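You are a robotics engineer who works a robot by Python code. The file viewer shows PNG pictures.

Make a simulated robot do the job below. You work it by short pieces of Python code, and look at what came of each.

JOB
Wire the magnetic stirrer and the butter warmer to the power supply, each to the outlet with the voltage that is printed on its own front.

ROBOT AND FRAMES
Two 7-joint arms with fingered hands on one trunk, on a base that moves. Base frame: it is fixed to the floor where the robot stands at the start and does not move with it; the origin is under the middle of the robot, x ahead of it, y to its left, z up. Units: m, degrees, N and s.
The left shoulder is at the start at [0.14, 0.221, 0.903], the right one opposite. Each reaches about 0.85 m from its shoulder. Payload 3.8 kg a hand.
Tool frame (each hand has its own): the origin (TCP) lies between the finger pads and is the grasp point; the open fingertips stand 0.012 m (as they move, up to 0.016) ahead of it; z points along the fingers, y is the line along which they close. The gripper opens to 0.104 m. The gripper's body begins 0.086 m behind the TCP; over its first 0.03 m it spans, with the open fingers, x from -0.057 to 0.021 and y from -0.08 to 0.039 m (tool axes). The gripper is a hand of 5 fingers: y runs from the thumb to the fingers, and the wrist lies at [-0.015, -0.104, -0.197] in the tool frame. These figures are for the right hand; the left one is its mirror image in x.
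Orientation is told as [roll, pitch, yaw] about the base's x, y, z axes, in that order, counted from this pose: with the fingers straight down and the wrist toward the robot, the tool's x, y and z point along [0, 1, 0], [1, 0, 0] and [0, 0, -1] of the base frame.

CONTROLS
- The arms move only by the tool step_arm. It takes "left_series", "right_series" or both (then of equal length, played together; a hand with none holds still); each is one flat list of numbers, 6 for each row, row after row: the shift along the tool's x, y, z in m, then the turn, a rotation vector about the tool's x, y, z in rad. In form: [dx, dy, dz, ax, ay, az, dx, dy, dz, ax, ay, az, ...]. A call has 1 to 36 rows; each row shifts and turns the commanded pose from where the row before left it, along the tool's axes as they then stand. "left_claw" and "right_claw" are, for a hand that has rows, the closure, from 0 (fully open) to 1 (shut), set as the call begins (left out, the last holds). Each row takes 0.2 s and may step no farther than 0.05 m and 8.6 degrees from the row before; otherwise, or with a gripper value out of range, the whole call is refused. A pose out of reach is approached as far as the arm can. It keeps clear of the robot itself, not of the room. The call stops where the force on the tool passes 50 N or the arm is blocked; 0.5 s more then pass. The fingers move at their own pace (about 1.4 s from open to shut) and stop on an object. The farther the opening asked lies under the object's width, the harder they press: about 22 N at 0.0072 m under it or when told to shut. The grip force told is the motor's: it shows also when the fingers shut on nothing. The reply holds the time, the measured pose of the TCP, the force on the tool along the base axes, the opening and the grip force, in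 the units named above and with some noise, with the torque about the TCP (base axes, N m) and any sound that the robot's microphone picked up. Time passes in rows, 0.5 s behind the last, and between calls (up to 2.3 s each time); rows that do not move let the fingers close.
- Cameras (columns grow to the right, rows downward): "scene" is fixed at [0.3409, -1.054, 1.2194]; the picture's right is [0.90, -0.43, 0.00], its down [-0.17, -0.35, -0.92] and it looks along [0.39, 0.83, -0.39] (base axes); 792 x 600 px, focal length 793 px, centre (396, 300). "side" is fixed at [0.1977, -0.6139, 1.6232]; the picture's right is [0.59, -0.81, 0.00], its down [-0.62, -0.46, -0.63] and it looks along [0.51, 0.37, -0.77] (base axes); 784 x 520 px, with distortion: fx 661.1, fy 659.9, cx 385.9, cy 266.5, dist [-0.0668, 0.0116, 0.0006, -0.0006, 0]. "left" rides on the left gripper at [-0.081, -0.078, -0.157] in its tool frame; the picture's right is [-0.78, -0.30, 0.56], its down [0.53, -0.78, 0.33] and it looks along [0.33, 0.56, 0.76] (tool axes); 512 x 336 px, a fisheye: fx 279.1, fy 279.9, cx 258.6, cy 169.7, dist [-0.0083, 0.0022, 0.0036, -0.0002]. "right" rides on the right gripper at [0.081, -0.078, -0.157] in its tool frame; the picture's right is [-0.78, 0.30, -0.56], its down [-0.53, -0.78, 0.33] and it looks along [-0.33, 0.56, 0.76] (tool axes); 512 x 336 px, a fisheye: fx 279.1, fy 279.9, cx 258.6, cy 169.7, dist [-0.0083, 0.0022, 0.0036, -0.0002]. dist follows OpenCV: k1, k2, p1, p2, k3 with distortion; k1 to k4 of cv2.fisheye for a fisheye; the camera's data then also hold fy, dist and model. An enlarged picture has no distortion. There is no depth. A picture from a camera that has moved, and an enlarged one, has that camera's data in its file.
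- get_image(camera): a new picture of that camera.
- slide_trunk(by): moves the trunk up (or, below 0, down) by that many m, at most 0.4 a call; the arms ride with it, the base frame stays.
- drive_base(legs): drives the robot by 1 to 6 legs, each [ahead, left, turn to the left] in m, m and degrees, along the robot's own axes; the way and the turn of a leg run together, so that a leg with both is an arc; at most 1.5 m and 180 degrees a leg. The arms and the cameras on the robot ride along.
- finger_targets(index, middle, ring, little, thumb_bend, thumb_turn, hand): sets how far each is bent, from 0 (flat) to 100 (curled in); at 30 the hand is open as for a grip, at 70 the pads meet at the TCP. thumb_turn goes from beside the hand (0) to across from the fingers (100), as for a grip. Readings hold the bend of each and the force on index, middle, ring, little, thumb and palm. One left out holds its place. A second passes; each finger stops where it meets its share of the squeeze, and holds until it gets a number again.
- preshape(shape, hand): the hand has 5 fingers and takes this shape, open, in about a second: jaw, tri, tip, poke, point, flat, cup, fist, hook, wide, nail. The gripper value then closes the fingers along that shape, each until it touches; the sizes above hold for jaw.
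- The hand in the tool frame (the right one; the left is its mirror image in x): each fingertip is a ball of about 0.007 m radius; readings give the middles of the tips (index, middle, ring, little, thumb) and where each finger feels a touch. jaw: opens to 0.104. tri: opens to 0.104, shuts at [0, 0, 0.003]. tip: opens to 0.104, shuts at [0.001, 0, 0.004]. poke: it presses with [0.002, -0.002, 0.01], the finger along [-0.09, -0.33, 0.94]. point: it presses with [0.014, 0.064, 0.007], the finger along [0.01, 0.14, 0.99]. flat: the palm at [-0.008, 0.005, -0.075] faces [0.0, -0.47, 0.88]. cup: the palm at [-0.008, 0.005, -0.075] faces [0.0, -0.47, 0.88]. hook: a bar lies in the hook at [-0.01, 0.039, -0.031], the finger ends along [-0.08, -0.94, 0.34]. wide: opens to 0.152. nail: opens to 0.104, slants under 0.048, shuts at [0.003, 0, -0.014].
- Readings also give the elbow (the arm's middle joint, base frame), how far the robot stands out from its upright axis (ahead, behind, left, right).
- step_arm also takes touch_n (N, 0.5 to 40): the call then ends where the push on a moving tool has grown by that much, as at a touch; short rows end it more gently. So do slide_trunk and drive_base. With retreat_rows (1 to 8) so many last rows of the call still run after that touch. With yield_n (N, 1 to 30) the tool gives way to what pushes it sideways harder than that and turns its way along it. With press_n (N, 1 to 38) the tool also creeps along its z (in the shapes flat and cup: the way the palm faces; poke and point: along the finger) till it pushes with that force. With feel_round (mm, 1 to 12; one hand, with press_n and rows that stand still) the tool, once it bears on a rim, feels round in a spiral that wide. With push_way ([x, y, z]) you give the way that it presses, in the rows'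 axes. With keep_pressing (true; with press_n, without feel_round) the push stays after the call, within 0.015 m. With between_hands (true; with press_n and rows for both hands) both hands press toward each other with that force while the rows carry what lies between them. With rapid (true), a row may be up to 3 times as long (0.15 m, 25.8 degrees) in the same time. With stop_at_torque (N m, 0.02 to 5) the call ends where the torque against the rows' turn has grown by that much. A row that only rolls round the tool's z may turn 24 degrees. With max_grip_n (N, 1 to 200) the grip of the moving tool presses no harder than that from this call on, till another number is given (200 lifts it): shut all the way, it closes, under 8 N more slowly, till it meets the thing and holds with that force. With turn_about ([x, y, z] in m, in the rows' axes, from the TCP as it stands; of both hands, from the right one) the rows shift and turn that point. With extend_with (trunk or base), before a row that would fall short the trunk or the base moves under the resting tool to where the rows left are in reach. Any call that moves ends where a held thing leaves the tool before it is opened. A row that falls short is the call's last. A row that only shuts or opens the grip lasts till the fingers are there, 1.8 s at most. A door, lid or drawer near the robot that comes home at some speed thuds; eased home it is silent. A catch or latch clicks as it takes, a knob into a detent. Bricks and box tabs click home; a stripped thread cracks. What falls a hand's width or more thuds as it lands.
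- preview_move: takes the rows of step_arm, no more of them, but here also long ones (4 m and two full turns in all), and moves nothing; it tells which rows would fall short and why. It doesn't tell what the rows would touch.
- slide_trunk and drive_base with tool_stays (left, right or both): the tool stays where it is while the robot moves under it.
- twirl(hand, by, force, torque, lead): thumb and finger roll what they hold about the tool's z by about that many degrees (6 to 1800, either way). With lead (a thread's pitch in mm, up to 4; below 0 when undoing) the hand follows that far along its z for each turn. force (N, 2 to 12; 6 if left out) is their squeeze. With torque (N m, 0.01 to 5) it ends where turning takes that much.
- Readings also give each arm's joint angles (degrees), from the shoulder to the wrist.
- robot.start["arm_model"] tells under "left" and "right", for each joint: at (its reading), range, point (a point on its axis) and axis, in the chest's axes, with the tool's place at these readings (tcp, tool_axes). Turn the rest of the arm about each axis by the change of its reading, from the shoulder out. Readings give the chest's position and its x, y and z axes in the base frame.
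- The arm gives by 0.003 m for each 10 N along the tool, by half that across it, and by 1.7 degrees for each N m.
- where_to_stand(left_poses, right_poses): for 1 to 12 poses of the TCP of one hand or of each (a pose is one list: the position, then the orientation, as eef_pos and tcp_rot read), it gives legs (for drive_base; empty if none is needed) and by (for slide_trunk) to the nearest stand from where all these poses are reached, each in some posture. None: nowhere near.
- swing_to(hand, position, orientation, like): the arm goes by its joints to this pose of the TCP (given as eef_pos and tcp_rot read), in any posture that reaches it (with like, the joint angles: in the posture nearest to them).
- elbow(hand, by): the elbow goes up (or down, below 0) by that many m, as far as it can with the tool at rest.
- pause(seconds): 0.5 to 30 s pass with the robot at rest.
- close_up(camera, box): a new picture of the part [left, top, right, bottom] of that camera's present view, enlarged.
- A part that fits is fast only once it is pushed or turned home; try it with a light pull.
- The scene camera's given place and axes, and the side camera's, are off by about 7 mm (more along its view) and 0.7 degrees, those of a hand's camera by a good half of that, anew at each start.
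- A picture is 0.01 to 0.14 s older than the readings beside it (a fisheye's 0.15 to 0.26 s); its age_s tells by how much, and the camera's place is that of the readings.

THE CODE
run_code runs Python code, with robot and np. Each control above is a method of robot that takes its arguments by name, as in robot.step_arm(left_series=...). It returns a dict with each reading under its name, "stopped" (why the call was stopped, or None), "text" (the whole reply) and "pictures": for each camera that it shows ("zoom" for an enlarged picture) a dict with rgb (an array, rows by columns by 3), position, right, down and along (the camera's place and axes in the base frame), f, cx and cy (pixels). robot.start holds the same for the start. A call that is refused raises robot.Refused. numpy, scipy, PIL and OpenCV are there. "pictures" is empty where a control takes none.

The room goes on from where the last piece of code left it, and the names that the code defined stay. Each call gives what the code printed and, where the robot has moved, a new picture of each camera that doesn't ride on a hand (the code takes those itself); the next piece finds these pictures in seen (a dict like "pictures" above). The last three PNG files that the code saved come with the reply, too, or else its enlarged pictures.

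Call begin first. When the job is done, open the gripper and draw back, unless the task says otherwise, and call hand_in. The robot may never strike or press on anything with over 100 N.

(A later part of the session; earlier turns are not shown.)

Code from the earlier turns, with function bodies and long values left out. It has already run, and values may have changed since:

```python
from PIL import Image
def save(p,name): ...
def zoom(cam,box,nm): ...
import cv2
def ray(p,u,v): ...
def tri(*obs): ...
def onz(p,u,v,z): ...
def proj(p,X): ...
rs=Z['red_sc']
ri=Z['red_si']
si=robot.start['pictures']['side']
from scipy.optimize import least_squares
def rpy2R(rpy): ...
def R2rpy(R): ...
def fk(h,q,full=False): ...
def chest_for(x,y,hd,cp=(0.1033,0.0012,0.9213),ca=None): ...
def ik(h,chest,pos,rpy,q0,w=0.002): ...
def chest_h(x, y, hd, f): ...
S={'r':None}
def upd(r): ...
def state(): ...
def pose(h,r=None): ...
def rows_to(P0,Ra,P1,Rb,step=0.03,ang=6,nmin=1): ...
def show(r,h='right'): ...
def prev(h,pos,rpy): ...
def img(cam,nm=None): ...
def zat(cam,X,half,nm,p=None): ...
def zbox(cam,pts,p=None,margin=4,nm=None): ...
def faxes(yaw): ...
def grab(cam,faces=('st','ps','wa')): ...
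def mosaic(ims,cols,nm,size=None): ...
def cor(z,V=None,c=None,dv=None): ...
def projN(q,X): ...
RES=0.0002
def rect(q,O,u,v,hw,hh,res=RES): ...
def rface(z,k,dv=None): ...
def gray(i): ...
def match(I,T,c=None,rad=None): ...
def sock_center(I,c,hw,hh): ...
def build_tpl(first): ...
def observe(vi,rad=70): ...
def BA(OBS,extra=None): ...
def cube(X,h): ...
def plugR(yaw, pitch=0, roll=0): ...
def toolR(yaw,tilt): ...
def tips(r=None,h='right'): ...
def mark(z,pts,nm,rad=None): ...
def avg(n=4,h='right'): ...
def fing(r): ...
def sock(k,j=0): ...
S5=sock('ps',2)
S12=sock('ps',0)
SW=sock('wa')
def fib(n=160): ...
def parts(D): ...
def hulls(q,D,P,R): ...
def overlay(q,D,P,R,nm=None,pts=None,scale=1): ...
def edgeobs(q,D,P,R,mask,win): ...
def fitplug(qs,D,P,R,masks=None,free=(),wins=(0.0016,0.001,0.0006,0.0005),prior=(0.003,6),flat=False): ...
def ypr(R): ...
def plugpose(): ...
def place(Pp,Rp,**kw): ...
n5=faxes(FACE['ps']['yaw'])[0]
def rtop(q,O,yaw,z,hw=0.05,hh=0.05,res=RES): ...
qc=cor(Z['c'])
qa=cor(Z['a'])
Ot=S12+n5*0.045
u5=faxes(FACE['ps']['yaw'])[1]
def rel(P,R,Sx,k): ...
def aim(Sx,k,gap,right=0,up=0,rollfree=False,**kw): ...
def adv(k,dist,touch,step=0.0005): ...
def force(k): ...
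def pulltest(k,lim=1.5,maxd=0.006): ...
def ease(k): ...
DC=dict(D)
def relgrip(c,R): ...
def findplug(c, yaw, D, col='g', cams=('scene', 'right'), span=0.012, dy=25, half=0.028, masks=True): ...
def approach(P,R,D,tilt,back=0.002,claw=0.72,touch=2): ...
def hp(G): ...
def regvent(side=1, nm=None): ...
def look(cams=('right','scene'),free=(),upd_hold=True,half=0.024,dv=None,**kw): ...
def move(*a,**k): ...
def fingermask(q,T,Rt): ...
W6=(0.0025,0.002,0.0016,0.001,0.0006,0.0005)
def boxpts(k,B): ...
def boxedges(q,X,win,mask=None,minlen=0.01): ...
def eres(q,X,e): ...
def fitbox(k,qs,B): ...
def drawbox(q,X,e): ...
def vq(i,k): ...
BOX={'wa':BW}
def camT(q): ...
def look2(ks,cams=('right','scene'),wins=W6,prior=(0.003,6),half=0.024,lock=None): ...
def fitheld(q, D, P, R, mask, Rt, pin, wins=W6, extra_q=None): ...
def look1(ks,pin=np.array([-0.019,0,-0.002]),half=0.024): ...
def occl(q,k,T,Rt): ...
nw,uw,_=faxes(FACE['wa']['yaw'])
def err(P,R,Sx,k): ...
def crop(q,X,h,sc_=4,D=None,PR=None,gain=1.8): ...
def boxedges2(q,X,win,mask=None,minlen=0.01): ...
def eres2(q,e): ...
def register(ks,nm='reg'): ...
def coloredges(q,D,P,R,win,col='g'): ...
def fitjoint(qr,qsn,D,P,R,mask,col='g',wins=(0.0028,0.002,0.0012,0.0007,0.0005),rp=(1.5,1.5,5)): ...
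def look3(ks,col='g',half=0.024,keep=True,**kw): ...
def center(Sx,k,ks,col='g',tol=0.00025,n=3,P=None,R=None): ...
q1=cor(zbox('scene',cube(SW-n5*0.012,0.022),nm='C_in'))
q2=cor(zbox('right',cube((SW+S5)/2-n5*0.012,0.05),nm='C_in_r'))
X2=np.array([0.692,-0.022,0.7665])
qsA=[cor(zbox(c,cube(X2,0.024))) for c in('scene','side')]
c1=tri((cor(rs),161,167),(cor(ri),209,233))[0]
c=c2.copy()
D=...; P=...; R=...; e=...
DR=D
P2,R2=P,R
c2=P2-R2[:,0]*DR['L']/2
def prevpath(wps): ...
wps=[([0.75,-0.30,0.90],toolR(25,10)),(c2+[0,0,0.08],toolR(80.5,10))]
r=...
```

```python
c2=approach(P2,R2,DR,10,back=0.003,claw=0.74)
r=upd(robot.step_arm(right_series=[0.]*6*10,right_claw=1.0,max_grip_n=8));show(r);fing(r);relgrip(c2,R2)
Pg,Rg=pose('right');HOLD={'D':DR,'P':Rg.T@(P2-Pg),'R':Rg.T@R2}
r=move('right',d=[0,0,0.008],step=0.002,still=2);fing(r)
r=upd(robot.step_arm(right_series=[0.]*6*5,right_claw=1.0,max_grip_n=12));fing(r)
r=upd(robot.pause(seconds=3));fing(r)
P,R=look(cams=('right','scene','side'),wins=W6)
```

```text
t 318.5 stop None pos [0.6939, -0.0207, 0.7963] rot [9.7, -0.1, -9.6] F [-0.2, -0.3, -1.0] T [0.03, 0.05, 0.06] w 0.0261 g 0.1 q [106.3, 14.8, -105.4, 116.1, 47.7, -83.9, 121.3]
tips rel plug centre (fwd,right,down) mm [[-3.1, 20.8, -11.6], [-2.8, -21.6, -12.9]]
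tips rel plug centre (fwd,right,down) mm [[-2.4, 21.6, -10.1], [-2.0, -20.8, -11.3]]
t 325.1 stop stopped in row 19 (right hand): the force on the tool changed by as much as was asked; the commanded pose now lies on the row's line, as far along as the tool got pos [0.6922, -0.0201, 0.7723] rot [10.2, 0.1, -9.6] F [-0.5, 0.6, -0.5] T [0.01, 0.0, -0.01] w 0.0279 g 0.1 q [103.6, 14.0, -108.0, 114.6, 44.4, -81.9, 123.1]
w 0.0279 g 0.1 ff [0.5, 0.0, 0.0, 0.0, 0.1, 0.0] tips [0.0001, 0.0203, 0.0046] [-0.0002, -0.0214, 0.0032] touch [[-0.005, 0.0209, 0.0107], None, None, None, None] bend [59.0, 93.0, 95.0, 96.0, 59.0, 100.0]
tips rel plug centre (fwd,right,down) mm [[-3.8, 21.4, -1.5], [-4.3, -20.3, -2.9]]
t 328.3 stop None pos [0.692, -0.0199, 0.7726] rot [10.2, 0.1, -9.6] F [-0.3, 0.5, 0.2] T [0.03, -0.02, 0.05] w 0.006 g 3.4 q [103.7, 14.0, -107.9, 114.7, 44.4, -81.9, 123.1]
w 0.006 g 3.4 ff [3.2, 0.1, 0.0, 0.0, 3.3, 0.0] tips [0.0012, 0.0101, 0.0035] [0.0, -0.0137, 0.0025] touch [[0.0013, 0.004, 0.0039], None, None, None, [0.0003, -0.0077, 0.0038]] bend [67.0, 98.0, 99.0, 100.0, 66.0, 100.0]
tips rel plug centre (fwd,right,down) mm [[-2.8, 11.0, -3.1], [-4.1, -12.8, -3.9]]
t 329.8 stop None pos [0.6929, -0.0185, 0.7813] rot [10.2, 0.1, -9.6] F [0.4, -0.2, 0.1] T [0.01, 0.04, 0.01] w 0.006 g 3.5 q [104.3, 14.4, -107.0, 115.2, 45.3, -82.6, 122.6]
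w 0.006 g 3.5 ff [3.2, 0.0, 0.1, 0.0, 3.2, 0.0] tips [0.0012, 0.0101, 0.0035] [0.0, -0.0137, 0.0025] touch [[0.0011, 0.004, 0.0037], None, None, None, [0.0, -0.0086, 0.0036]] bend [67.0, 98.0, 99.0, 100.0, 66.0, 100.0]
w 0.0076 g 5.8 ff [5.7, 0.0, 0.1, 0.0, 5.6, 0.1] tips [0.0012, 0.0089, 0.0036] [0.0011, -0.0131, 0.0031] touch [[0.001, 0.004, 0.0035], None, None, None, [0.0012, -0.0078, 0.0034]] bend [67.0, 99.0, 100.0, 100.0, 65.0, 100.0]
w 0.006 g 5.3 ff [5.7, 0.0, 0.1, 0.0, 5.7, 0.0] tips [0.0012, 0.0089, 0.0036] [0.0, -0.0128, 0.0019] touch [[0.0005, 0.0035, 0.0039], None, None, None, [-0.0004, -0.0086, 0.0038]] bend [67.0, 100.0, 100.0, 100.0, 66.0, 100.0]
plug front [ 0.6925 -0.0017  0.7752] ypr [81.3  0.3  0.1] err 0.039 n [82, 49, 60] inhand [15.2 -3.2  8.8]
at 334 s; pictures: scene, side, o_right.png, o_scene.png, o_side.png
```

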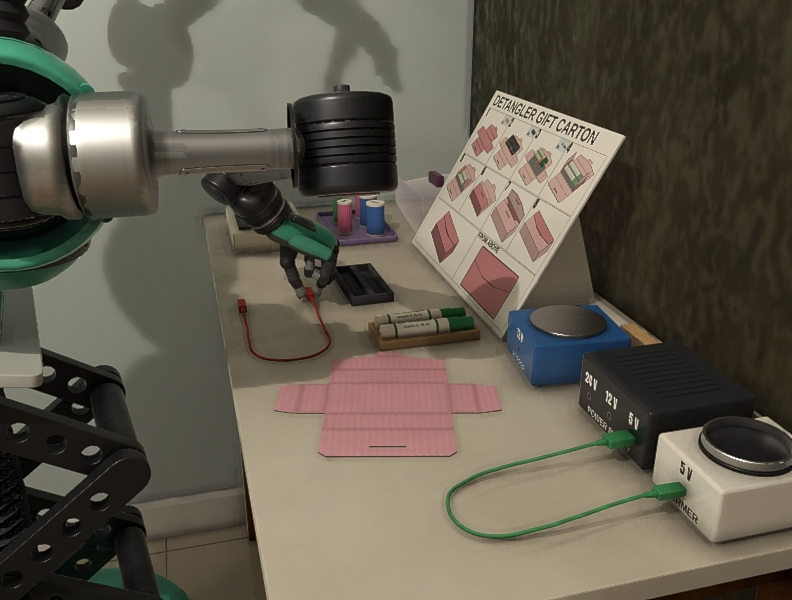

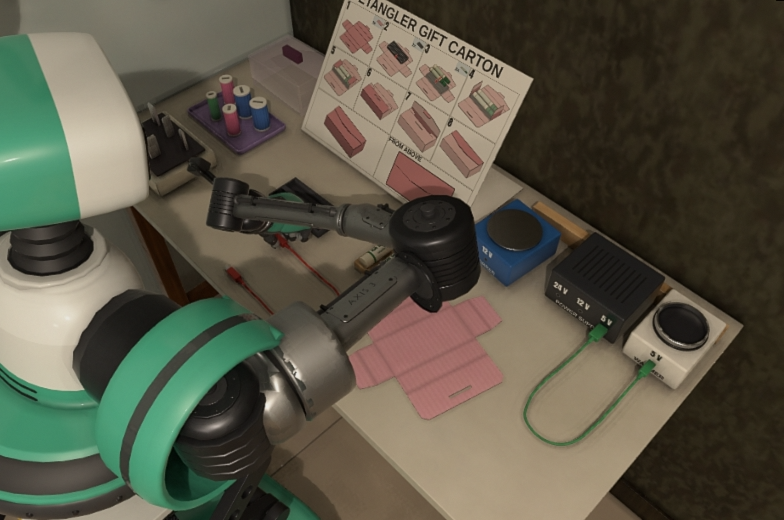

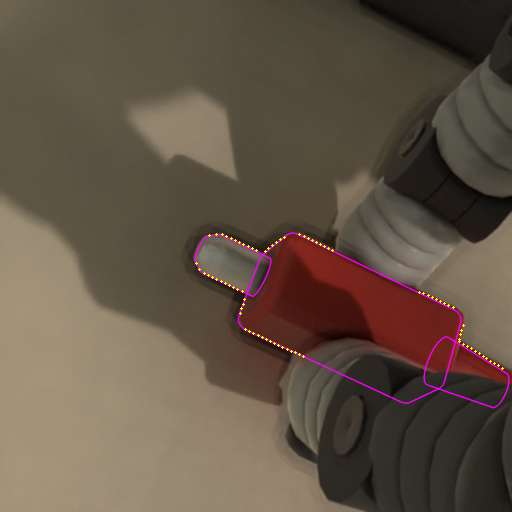

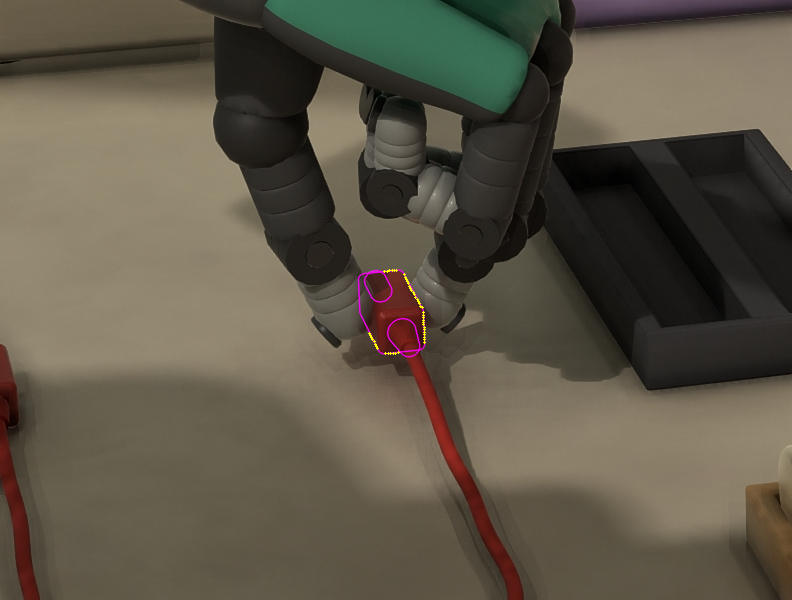

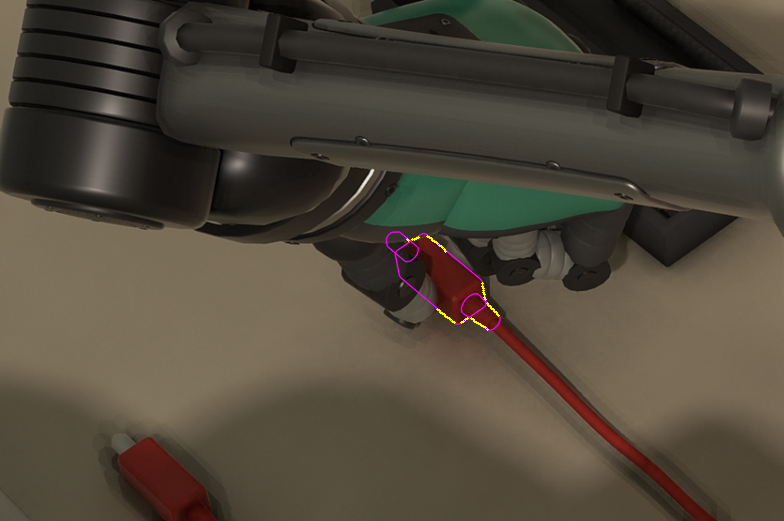

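```python
r=upd(robot.step_arm(right_series=[0.]*6*4,right_claw=1.0,max_grip_n=16));fing(r)
r=place(np.array([0.690,-0.03,0.83]),plugR(75),step=0.008,ang=2);fing(r)
r=place(np.array([0.695,-0.10,0.875]),plugR(45),step=0.01,ang=3);fing(r)
mid=img('scene')['rgb']
r=place(np.array([0.715,-0.22,0.885]),plugR(10),step=0.01,ang=3,still=2);fing(r)
Image.fromarray(mid.astype(np.uint8)).save('mid.png')
```

```text
w 0.0059 g 7.7 ff [7.4, 0.0, 0.0, 0.1, 7.3, 0.0] tips [0.002, 0.0088, 0.0039] [0.0, -0.0128, 0.0019] touch [[0.0017, 0.0038, 0.0043], None, None, None, [0.0007, -0.0076, 0.0034]] bend [68.0, 100.0, 100.0, 100.0, 66.0, 100.0]
t 337.3 stop None pos [0.6875, -0.0474, 0.8357] rot [10.3, 0.2, -15.6] F [0.9, 0.4, -0.2] T [0.01, 0.0, -0.01] w 0.0059 g 8.0 q [108.5, 19.2, -101.3, 121.3, 52.5, -90.0, 124.4]
w 0.0059 g 8.0 ff [7.3, 0.1, 0.1, 0.0, 7.3, 0.0] tips [0.002, 0.0088, 0.0039] [0.0, -0.0128, 0.0019] touch [[0.0023, 0.0038, 0.0038], None, None, None, [0.0013, -0.0083, 0.0035]] bend [68.0, 100.0, 100.0, 100.0, 66.0, 100.0]
t 340.0 stop None pos [0.6863, -0.1143, 0.8817] rot [9.6, -0.2, -45.7] F [-0.3, 0.0, 0.2] T [0.02, -0.01, -0.02] w 0.0059 g 7.3 q [118.7, 20.1, -100.4, 122.0, 71.4, -104.7, 147.8]
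w 0.0059 g 7.3 ff [7.4, 0.0, 0.1, 0.0, 7.3, 0.0] tips [0.002, 0.0088, 0.0039] [0.0, -0.0128, 0.0019] touch [[0.0024, 0.0038, 0.0044], None, None, None, [0.0005, -0.0084, 0.0032]] bend [68.0, 100.0, 100.0, 100.0, 66.0, 100.0]
t 343.3 stop None pos [0.6981, -0.2248, 0.8907] rot [10.1, 0.2, -80.9] F [-0.3, -0.3, -0.8] T [0.03, 0.02, 0.03] w 0.0061 g 7.2 q [135.8, 26.8, -117.4, 120.2, 92.2, -100.5, 168.6]
w 0.0061 g 7.2 ff [7.4, 0.1, 0.0, 0.1, 7.4, 0.1] tips [0.0006, 0.009, 0.0043] [0.0016, -0.0134, 0.0031] touch [[0.0021, 0.0033, 0.0041], None, None, None, [0.0008, -0.0078, 0.003]] bend [67.0, 100.0, 100.0, 100.0, 66.0, 100.0]
at 343 s; pictures: scene, side, mid.png
```

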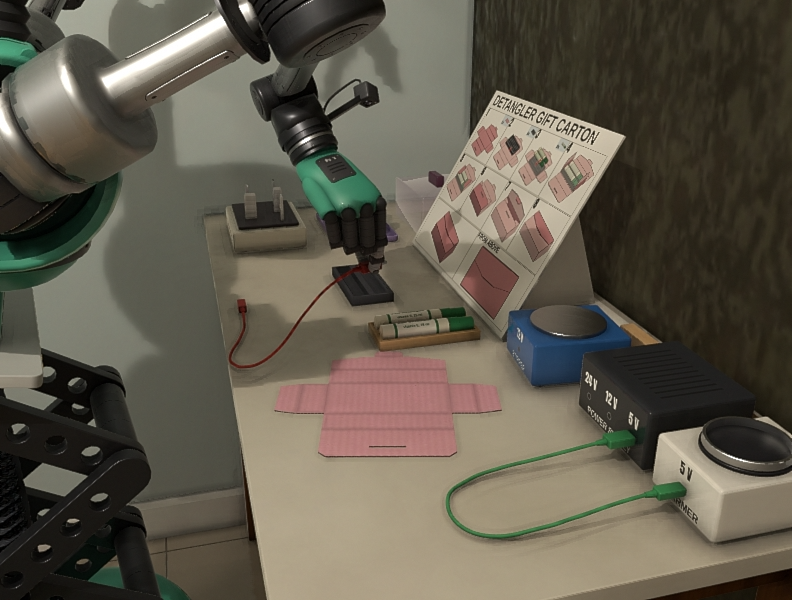

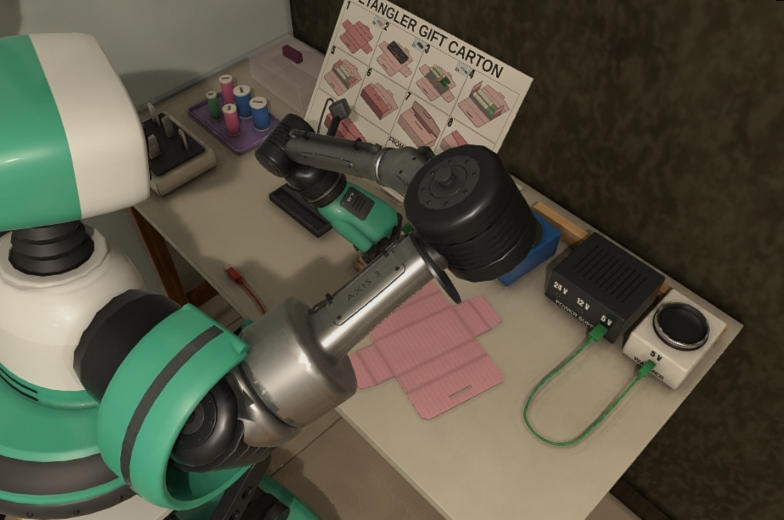

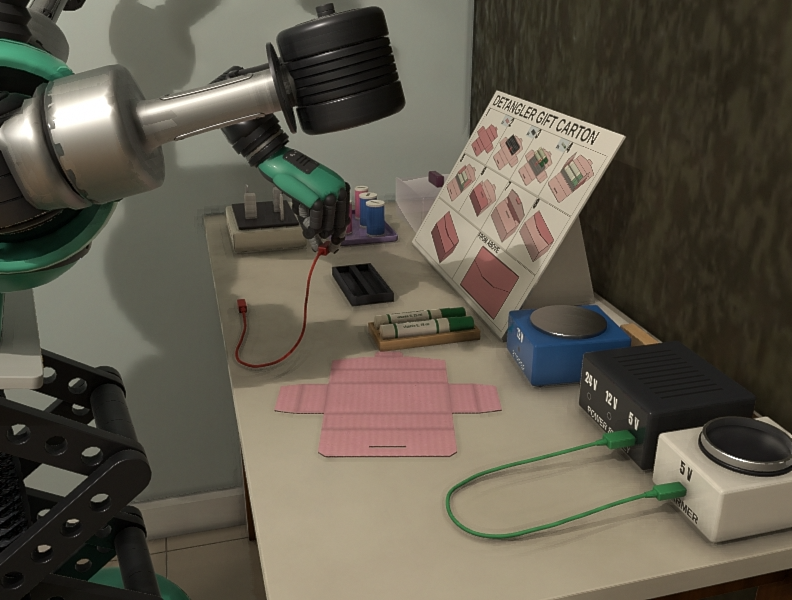

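```python
r=place(np.array([0.77,-0.33,0.885]),plugR(5),step=0.008,ang=3);fing(r)
mid=img('scene')['rgb']
r=place(np.array([0.785,-0.43,0.875]),plugR(-4),step=0.006,ang=3,still=2);fing(r)
Image.fromarray(mid.astype(np.uint8)).save('mid.png')
```

```text
t 347.4 stop None pos [0.754, -0.3338, 0.8918] rot [9.8, -0.1, -85.9] F [0.1, 1.0, 0.9] T [0.01, 0.0, 0.01] w 0.0067 g 7.3 q [138.4, 41.7, -125.6, 115.7, 83.2, -98.7, 154.4]
w 0.0067 g 7.3 ff [7.4, 0.0, 0.0, 0.0, 7.4, 0.0] tips [0.0006, 0.009, 0.0043] [-0.0004, -0.0134, 0.0032] touch [[0.0011, 0.0041, 0.0045], None, None, None, [-0.0006, -0.0077, 0.0033]] bend [67.0, 100.0, 100.0, 100.0, 66.0, 100.0]
t 351.9 stop None pos [0.768, -0.4323, 0.8808] rot [9.9, -0.2, -95.0] F [0.4, 0.1, -0.9] T [0.02, -0.02, 0.01] w 0.0054 g 7.3 q [138.1, 53.3, -129.7, 111.0, 76.6, -99.3, 148.7]
w 0.0054 g 7.3 ff [7.8, 0.1, 0.0, 0.0, 7.8, 0.1] tips [0.0012, 0.0086, 0.0044] [-0.0004, -0.0134, 0.0032] touch [[0.0012, 0.0035, 0.0042], None, None, None, [0.0, -0.0077, 0.0031]] bend [68.0, 100.0, 100.0, 100.0, 66.0, 100.0]
at 352 s; pictures: scene, side, mid.png
```

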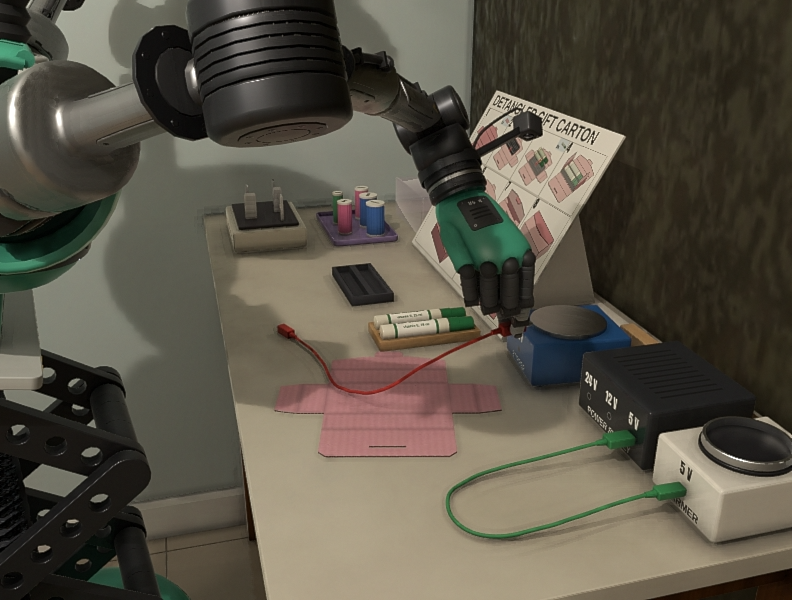

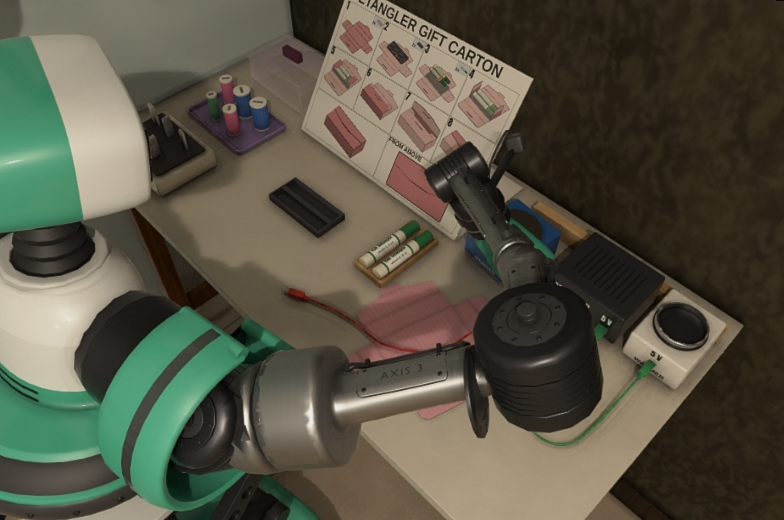

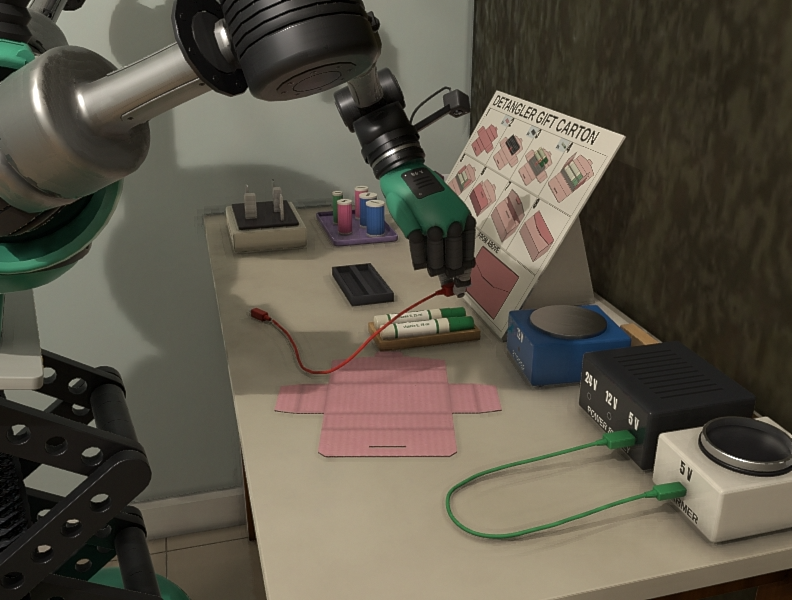

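```python
r=aim(S12,'ps',0.022,up=0.075,step=0.006,ang=2);fing(r)
r=aim(S12,'ps',0.022,up=0.0,step=0.005,ang=2,still=3);fing(r)
HOLD.pop('Pc',None)
P,R=look(wins=(0.003,0.0025,0.002,0.0016,0.001,0.0006,0.0005),prior=(0.003,10));rel(P,R,S12,'ps')
```

```text
t 354.9 stop None pos [0.8018, -0.4959, 0.8686] rot [10.0, 0.2, -100.6] F [0.1, 0.9, 0.3] T [-0.03, -0.02, -0.01] w 0.0048 g 7.4 q [131.5, 55.7, -126.7, 98.4, 72.6, -97.3, 142.1]
w 0.0048 g 7.4 ff [7.7, 0.1, 0.0, 0.0, 7.8, 0.0] tips [0.0012, 0.0086, 0.0044] [0.0011, -0.0139, 0.0032] touch [[0.0008, 0.0038, 0.0043], None, None, None, [0.0012, -0.0075, 0.0026]] bend [68.0, 100.0, 100.0, 100.0, 66.0, 100.0]
t 358.6 stop None pos [0.8026, -0.496, 0.7945] rot [9.8, -0.3, -100.6] F [0.6, 0.1, 0.1] T [0.02, 0.01, 0.0] w 0.0064 g 7.0 q [117.3, 55.0, -122.5, 95.7, 65.8, -92.7, 146.5]
w 0.0064 g 7.0 ff [7.6, 0.0, 0.0, 0.1, 7.6, 0.1] tips [0.001, 0.009, 0.0044] [0.0014, -0.0133, 0.003] touch [[0.0013, 0.0041, 0.0039], None, None, None, [0.0013, -0.0076, 0.0028]] bend [67.0, 100.0, 100.0, 100.0, 66.0, 100.0]
plug front [ 0.8173 -0.4981  0.7899] ypr [-11.2   2.7   1.1] err 0.032 n [66, 52] inhand [14.1 -0.9  7.2]
tip: in -22.46 right 2.73 up 2.19 mm; dyaw -1.2 pitch 2.7 roll 1.1
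at 359 s; pictures: scene, side, o_right.png, o_scene.png
```

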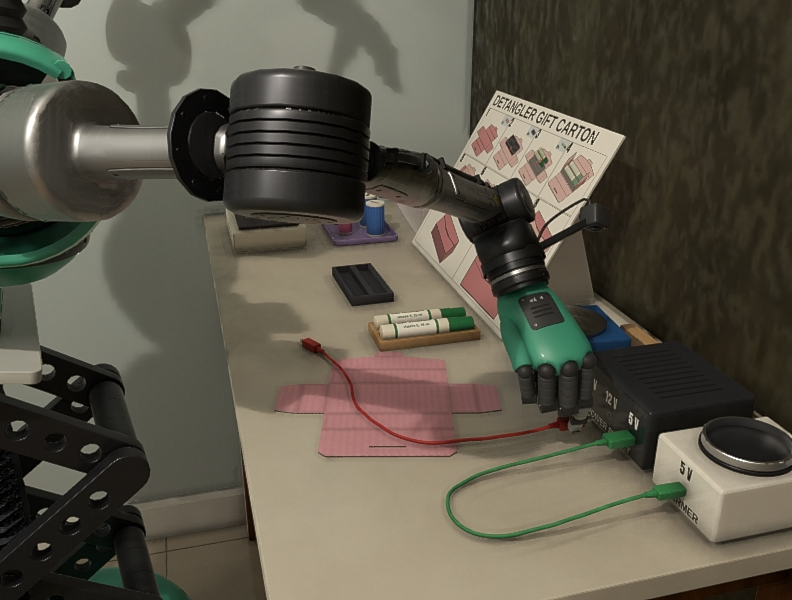

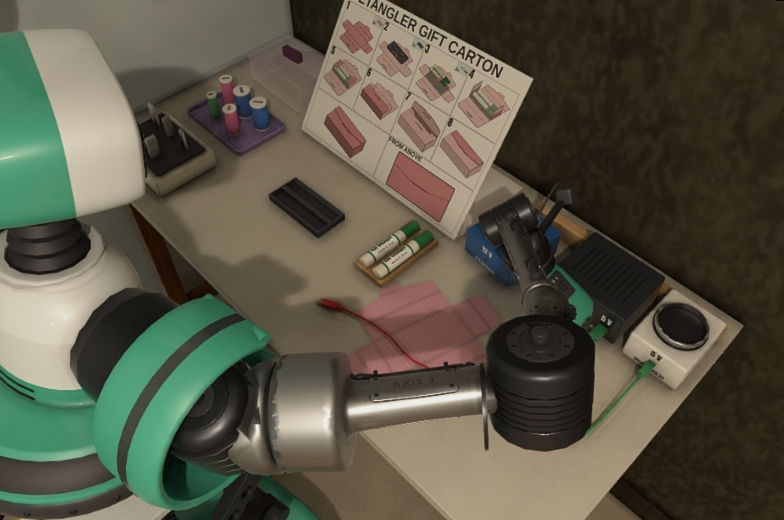

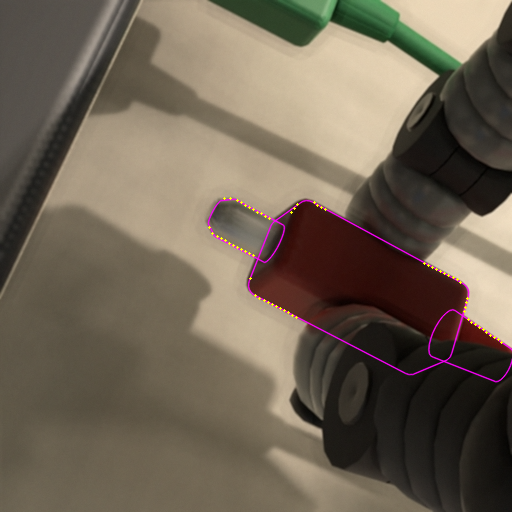

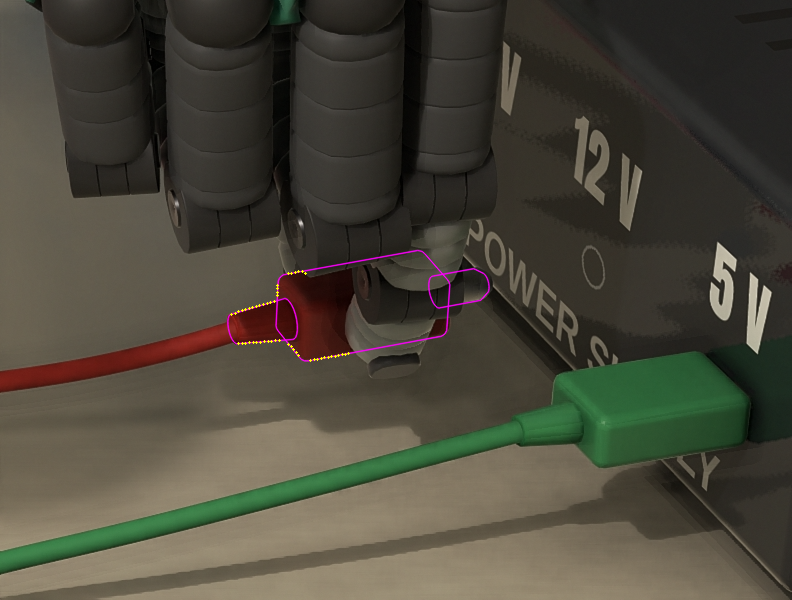

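```python
def look4(ks,col='r',wins=(0.002,0.0016,0.001,0.0006,0.0005),half=0.024):
    state();dv=register(ks);P,R=plugpose();c=P-R[:,0]*0.008
    qs=[cor(zbox('right',cube(c,half)),dv=dv),cor(zbox('scene',cube(c,half)))];T=tips();Pt,Rt=pose('right');Cp,Cr=camT(qs[0])
    if 'Pc' in HOLD: P,R=Cp+Cr@HOLD['Pc'],Cr@HOLD['Rc']
    ms=[fingermask(q,T,Rt) for q in qs]
    # hide what lies behind the device's top edge from the hand camera
    X=boxpts(ks[0],BOX[ks[0]]);X=X[(X-Cp)@qs[0]['along']>0.03];m=np.zeros_like(ms[0])
    cv2.fillConvexPoly(m,cv2.convexHull(np.clip(projN(qs[0],X),-9000,9000).astype(np.int32)),1);ms[0]|=cv2.dilate(m,np.ones((13,13),np.uint8))
    D,P,R,E,e=fitplug(qs,HOLD['D'],P,R,ms,(),wins=wins)
    HOLD.update(P=Rt.T@(P-Pt),R=Rt.T@R,Pc=Cr.T@(P-Cp),Rc=Cr.T@R)
    overlay(qs[0],D,P,R,'o_right',[o[3] for o in E[0]])
    mosaic([crop(qs[1],P-R[:,0]*0.008,(190,110),3,D,(P,R),gain=1.6)],1,'o_scene')
    print('plug',P,'ypr',ypr(R).round(1),'err',round(e,3),'n',[len(x) for x in E],'in cam',(HOLD['Pc']*1000).round(2),'dist',round(np.linalg.norm(HOLD['Pc'])*1e3,2))
    S['qs']=qs;return P,R
P,R=look4(['ps','wa']);rel(P,R,S12,'ps')
r=aim(S12,'ps',0.012,rollfree=True,step=0.002,ang=1,still=3)
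P,R=look4(['ps','wa']);rel(P,R,S12,'ps')
r=aim(S12,'ps',0.003,rollfree=True,step=0.0015,ang=1,still=3)
P,R=look4(['ps','wa']);rel(P,R,S12,'ps')
```

```text
cam shift mm [1.38 0.06 2.34] deg [0.42 0.69 0.09] n 410 med 0.099
plug [ 0.8171 -0.498   0.79  ] ypr [-10.5   2.6   3.1] err 0.027 n [57, 51] in cam [-15.39  33.87 190.48] dist 194.08
tip: in -22.70 right 2.54 up 2.30 mm; dyaw -0.5 pitch 2.6 roll 3.1
t 361.6 stop None pos [0.8123, -0.4958, 0.7929] rot [7.7, -0.2, -100.5] F [1.1, -0.6, -0.4] T [-0.02, 0.0, 0.02] w 0.0054 g 6.5 q [116.0, 52.2, -121.5, 90.7, 68.1, -92.6, 142.9]
cam shift mm [-1.5   1.26  0.45] deg [ 0.23  0.09 -0.08] n 364 med 0.061
plug [ 0.8284 -0.4963  0.7872] ypr [-10.3  -0.1   1.2] err 0.034 n [61, 62] in cam [-15.11  34.46 189.  ] dist 192.71
tip: in -11.86 right -1.12 up -0.89 mm; dyaw -0.3 pitch -0.1 roll 1.2
t 364.0 stop None pos [0.8217, -0.4992, 0.7932] rot [7.5, -0.2, -100.1] F [0.2, 0.5, -0.1] T [0.0, 0.01, 0.01] w 0.0054 g 6.7 q [115.4, 51.2, -121.1, 88.4, 68.0, -91.8, 141.3]
cam shift mm [-0.    0.45 -0.8 ] deg [ 0.17  0.13 -0.08] n 345 med 0.063
plug [ 0.8368 -0.4981  0.7872] ypr [-7.7 -0.1  0.1] err 0.029 n [40, 59] in cam [-15.01  35.19 188.6 ] dist 192.44
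tip: in -3.27 right -1.14 up -0.94 mm; dyaw 2.3 pitch -0.1 roll 0.1
at 365 s; pictures: scene, side, reg.png, o_right.png, o_scene.png
```

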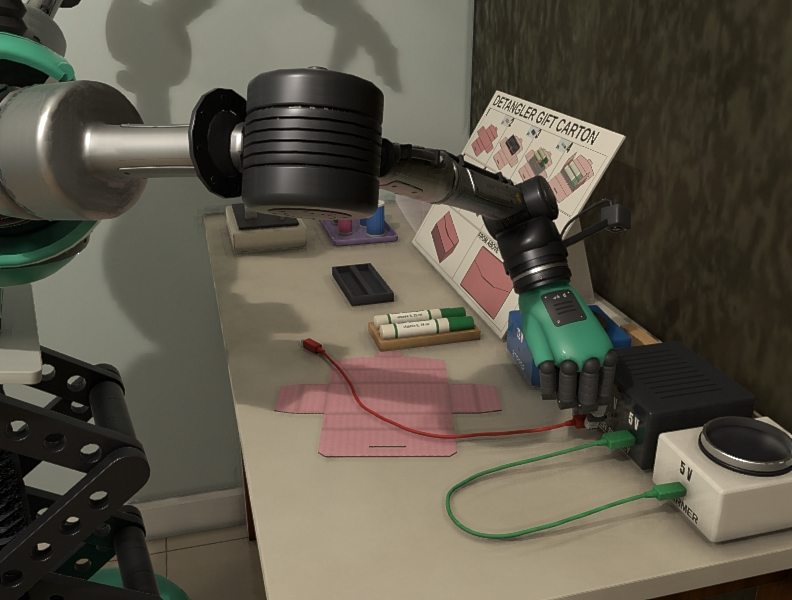

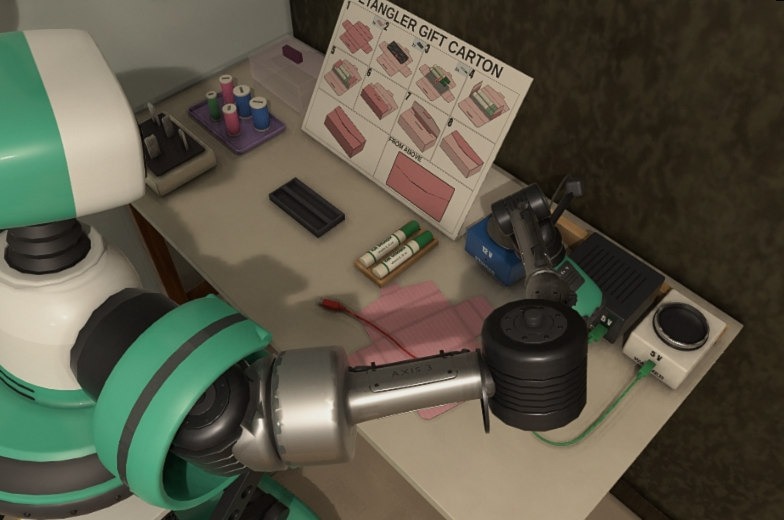

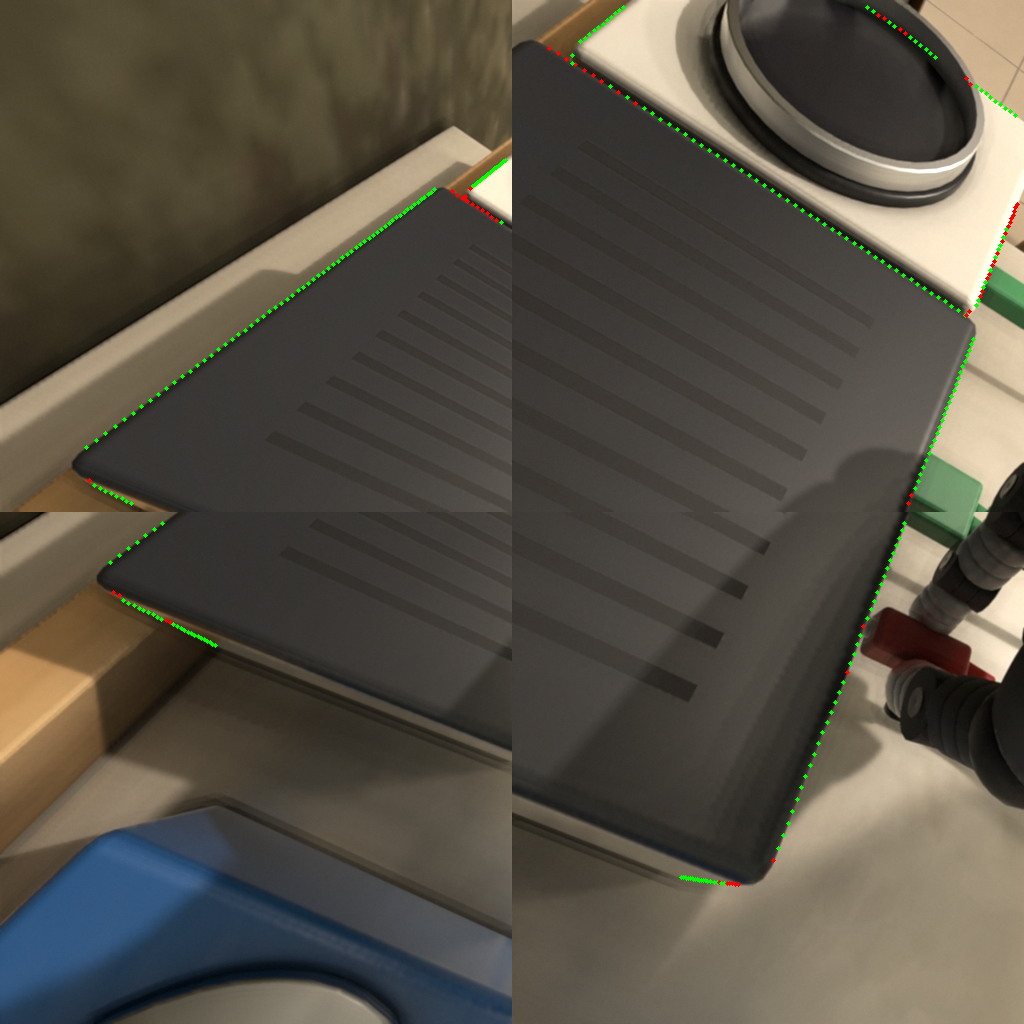

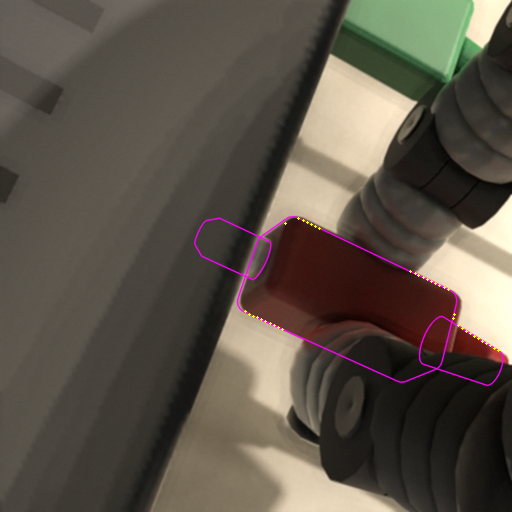

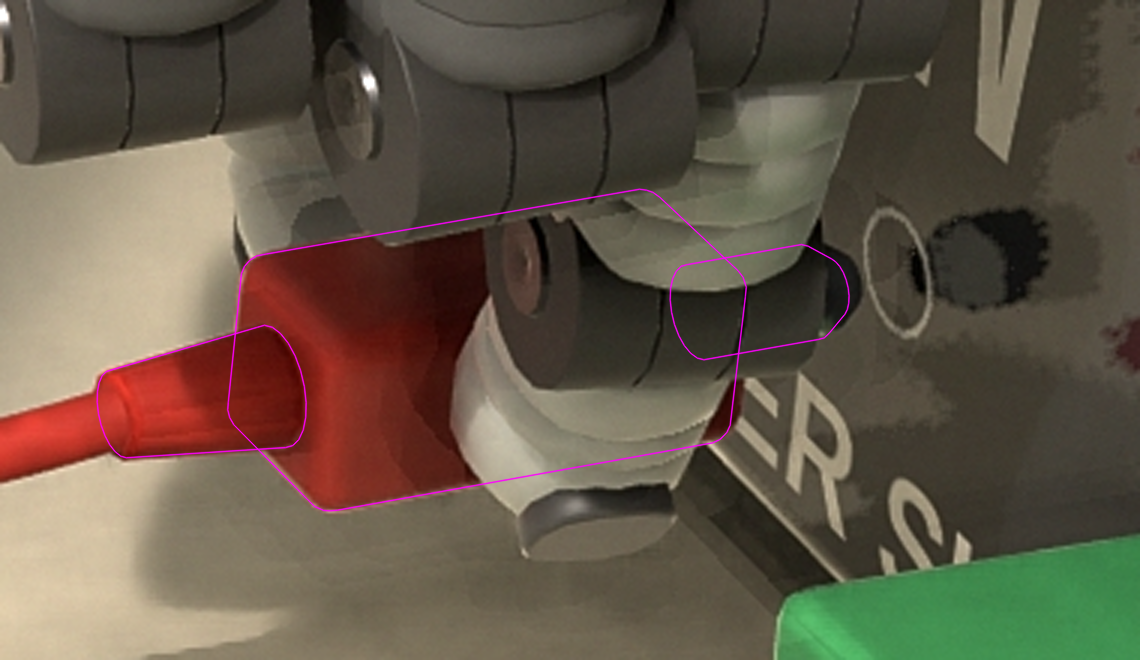

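```python
O0=np.array([Ot[0],Ot[1],0.8308])
G=gray(rtop(qc,Ot,-10,0.8308,0.06,0.06));G2=gray(rtop(qa,Ot,-10,0.8308,0.06,0.06))
from scipy.signal import find_peaks
def slotpos(G):
    pr=G[150:280].mean(0);pr=cv2.GaussianBlur(pr[None],(0,0),3)[0]-cv2.GaussianBlur(pr[None],(0,0),25)[0];pk=find_peaks(-pr,distance=35,height=1)[0]
    out=[]
    for k in pk:
        w=np.clip(-pr[k-14:k+15],0,None);out.append((k-14+(w*np.arange(29)).sum()/w.sum()-300)*0.2)
    return np.array(out)
print(slotpos(G).round(2),slotpos(G2).round(2))
us=slotpos(G);us=us[abs(us)<50];us=np.polyval(np.polyfit(np.arange(len(us)),us,1),np.arange(len(us)))*1e-3
def ends(G,cols):
    pr=np.mean([G[:,int(300+u/RES)-4:int(300+u/RES)+5].mean(1)-G[:,int(300+u/RES)+18:int(300+u/RES)+28].mean(1) for u in cols],0);d=np.gradient(cv2.GaussianBlur(pr[:,None],(0,0),1.5)[:,0])
    a=d[250:350].argmax()+250;return (300-a)*0.2
print(ends(G,us[:5]),ends(G2,us[:5]))
VEND=ends(G,us[:9])*1e-3
VP=[O0+u5*u+n5*b for u in us for b in(VEND,VEND+0.0703)]
nn,uu,_=faxes(-10)
def vtemplate(front):
    T=np.zeros((41,45),np.float32);T[:,15:30]=-1
    if front:T[21:]=0;T[20]*=0.5
    else:T[:20]=0;T[20]*=0.5
    return cv2.GaussianBlur(T,(0,0),1.5)
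def ventobs(q,rad=0.003):
    out=[];hh,ww=q['rgb'].shape[:2]
    for j,X in enumerate(VP):
        if j%2 or (X-q['position'])@q['along']<0.04:continue
        uv=projN(q,X)
        if not(35<uv[0]<ww-35 and 35<uv[1]<hh-35):continue
        I=rect(q,X,uu,-nn,0.0044+rad,0.004+rad);c,s=match(gray(I),vtemplate(True));d=(c-(np.array(I.shape[:2][::-1])-1)/2)*RES
        if s>0.7:out.append((X,projN(q,X+uu*d[0]-nn*d[1]),((X-q['position'])@q['along'])/q['f']))
    return out
def register(ks,nm='reg'):
    zs=[]
    for bx in([0,20,160,180],[130,20,290,180],[0,176,160,336],[130,176,290,336],[70,110,230,270]):
        z=robot.close_up(camera='right',box=[float(x) for x in bx])['pictures']['zoom'];z['cam']='right';zs.append(z)
    XS={k:boxpts(k,BOX[k]) for k in ks};x=np.zeros(6);Pt,Rt=pose('right');T=tips()
    ms=[fingermask(cor(z),T,Rt) for z in zs]
    for win in(0.003,0.002,0.001,0.0007):
        E=[sum([boxedges2(cor(z,dv=x),XS[k],win,m) for k in ks],[]) if i<4 else [] for i,(z,m) in enumerate(zip(zs,ms))]
        Vv=[ventobs(cor(z,dv=x),max(win,0.0012)) if 'ps' in ks else [] for z in zs]
        def vres(x): return np.concatenate([np.zeros(0)]+[(projN(cor(z,dv=x),o[0])-o[1])*o[2]/0.0001 for z,v in zip(zs,Vv) for o in v])
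        s=least_squares(lambda x:np.concatenate([eres2(cor(z,dv=x),e)*0.4 for z,e in zip(zs,E)]+[vres(x),x[:3]/0.001,x[3:]/np.radians(0.2)]),x,x_scale=0.001,loss='cauchy',f_scale=max(0.7,win/0.0007));x=s.x
    v=vres(x)
    print('cam shift mm',(x[:3]*1e3).round(2),'deg',np.degrees(x[3:]).round(2),'n',sum(map(len,E)),'vents',len(v)//2,'rms mm',round(float(np.sqrt((v**2).mean()))*0.1,2) if len(v) else '-')
    ims=[]
    for z,e,vv in list(zip(zs,E,Vv))[:4]:
        q=cor(z,dv=x);I=np.asarray(q['rgb']).astype(np.uint8).copy();rr=eres2(q,e)
        for o,r_ in zip(e,rr):cv2.circle(I,(int(round(o[2][0])),int(round(o[2][1]))),2,(0,255,0) if abs(r_)<1 else (255,0,0),-1)
        for o in vv:cv2.circle(I,(int(round(o[1][0])),int(round(o[1][1]))),3,(255,255,0),-1)
        ims.append(I)
    mosaic(ims,2,nm,(400,400));return x
HOLD['D']=DR=dict(DR,l=0.0095)
P,R=look4(['ps']);rel(P,R,S12,'ps')
P,R=look4(['ps']);rel(P,R,S12,'ps')
```

```text
[-44.77 -34.74 -24.67 -14.66  -4.61   5.47  15.5   25.53  35.61  45.63] [-44.87 -34.81 -24.77 -14.75  -4.7    5.35  15.41  25.43  35.38  45.54]
4.4 4.0
cam shift mm [-0.07  1.25 -1.13] deg [-0.08  0.06 -0.14] n 259 vents 13 rms mm 0.78
plug [ 0.8369 -0.498   0.7871] ypr [-7.7 -0.  -0. ] err 0.031 n [40, 60] in cam [-15.08  35.16 188.55] dist 192.39
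tip: in -2.66 right -1.31 up -1.02 mm; dyaw 2.2 pitch -0.0 roll -0.0
cam shift mm [ 0.08  1.63 -1.29] deg [-0.18  0.1  -0.15] n 258 vents 16 rms mm 0.77
plug [ 0.837 -0.498  0.787] ypr [-7.8 -0.3 -0.7] err 0.032 n [40, 61] in cam [-15.15  35.16 188.66] dist 192.51
tip: in -2.61 right -1.32 up -1.17 mm; dyaw 2.2 pitch -0.3 roll -0.7
at 366 s; pictures: scene, side, reg.png, o_right.png, o_scene.png
```

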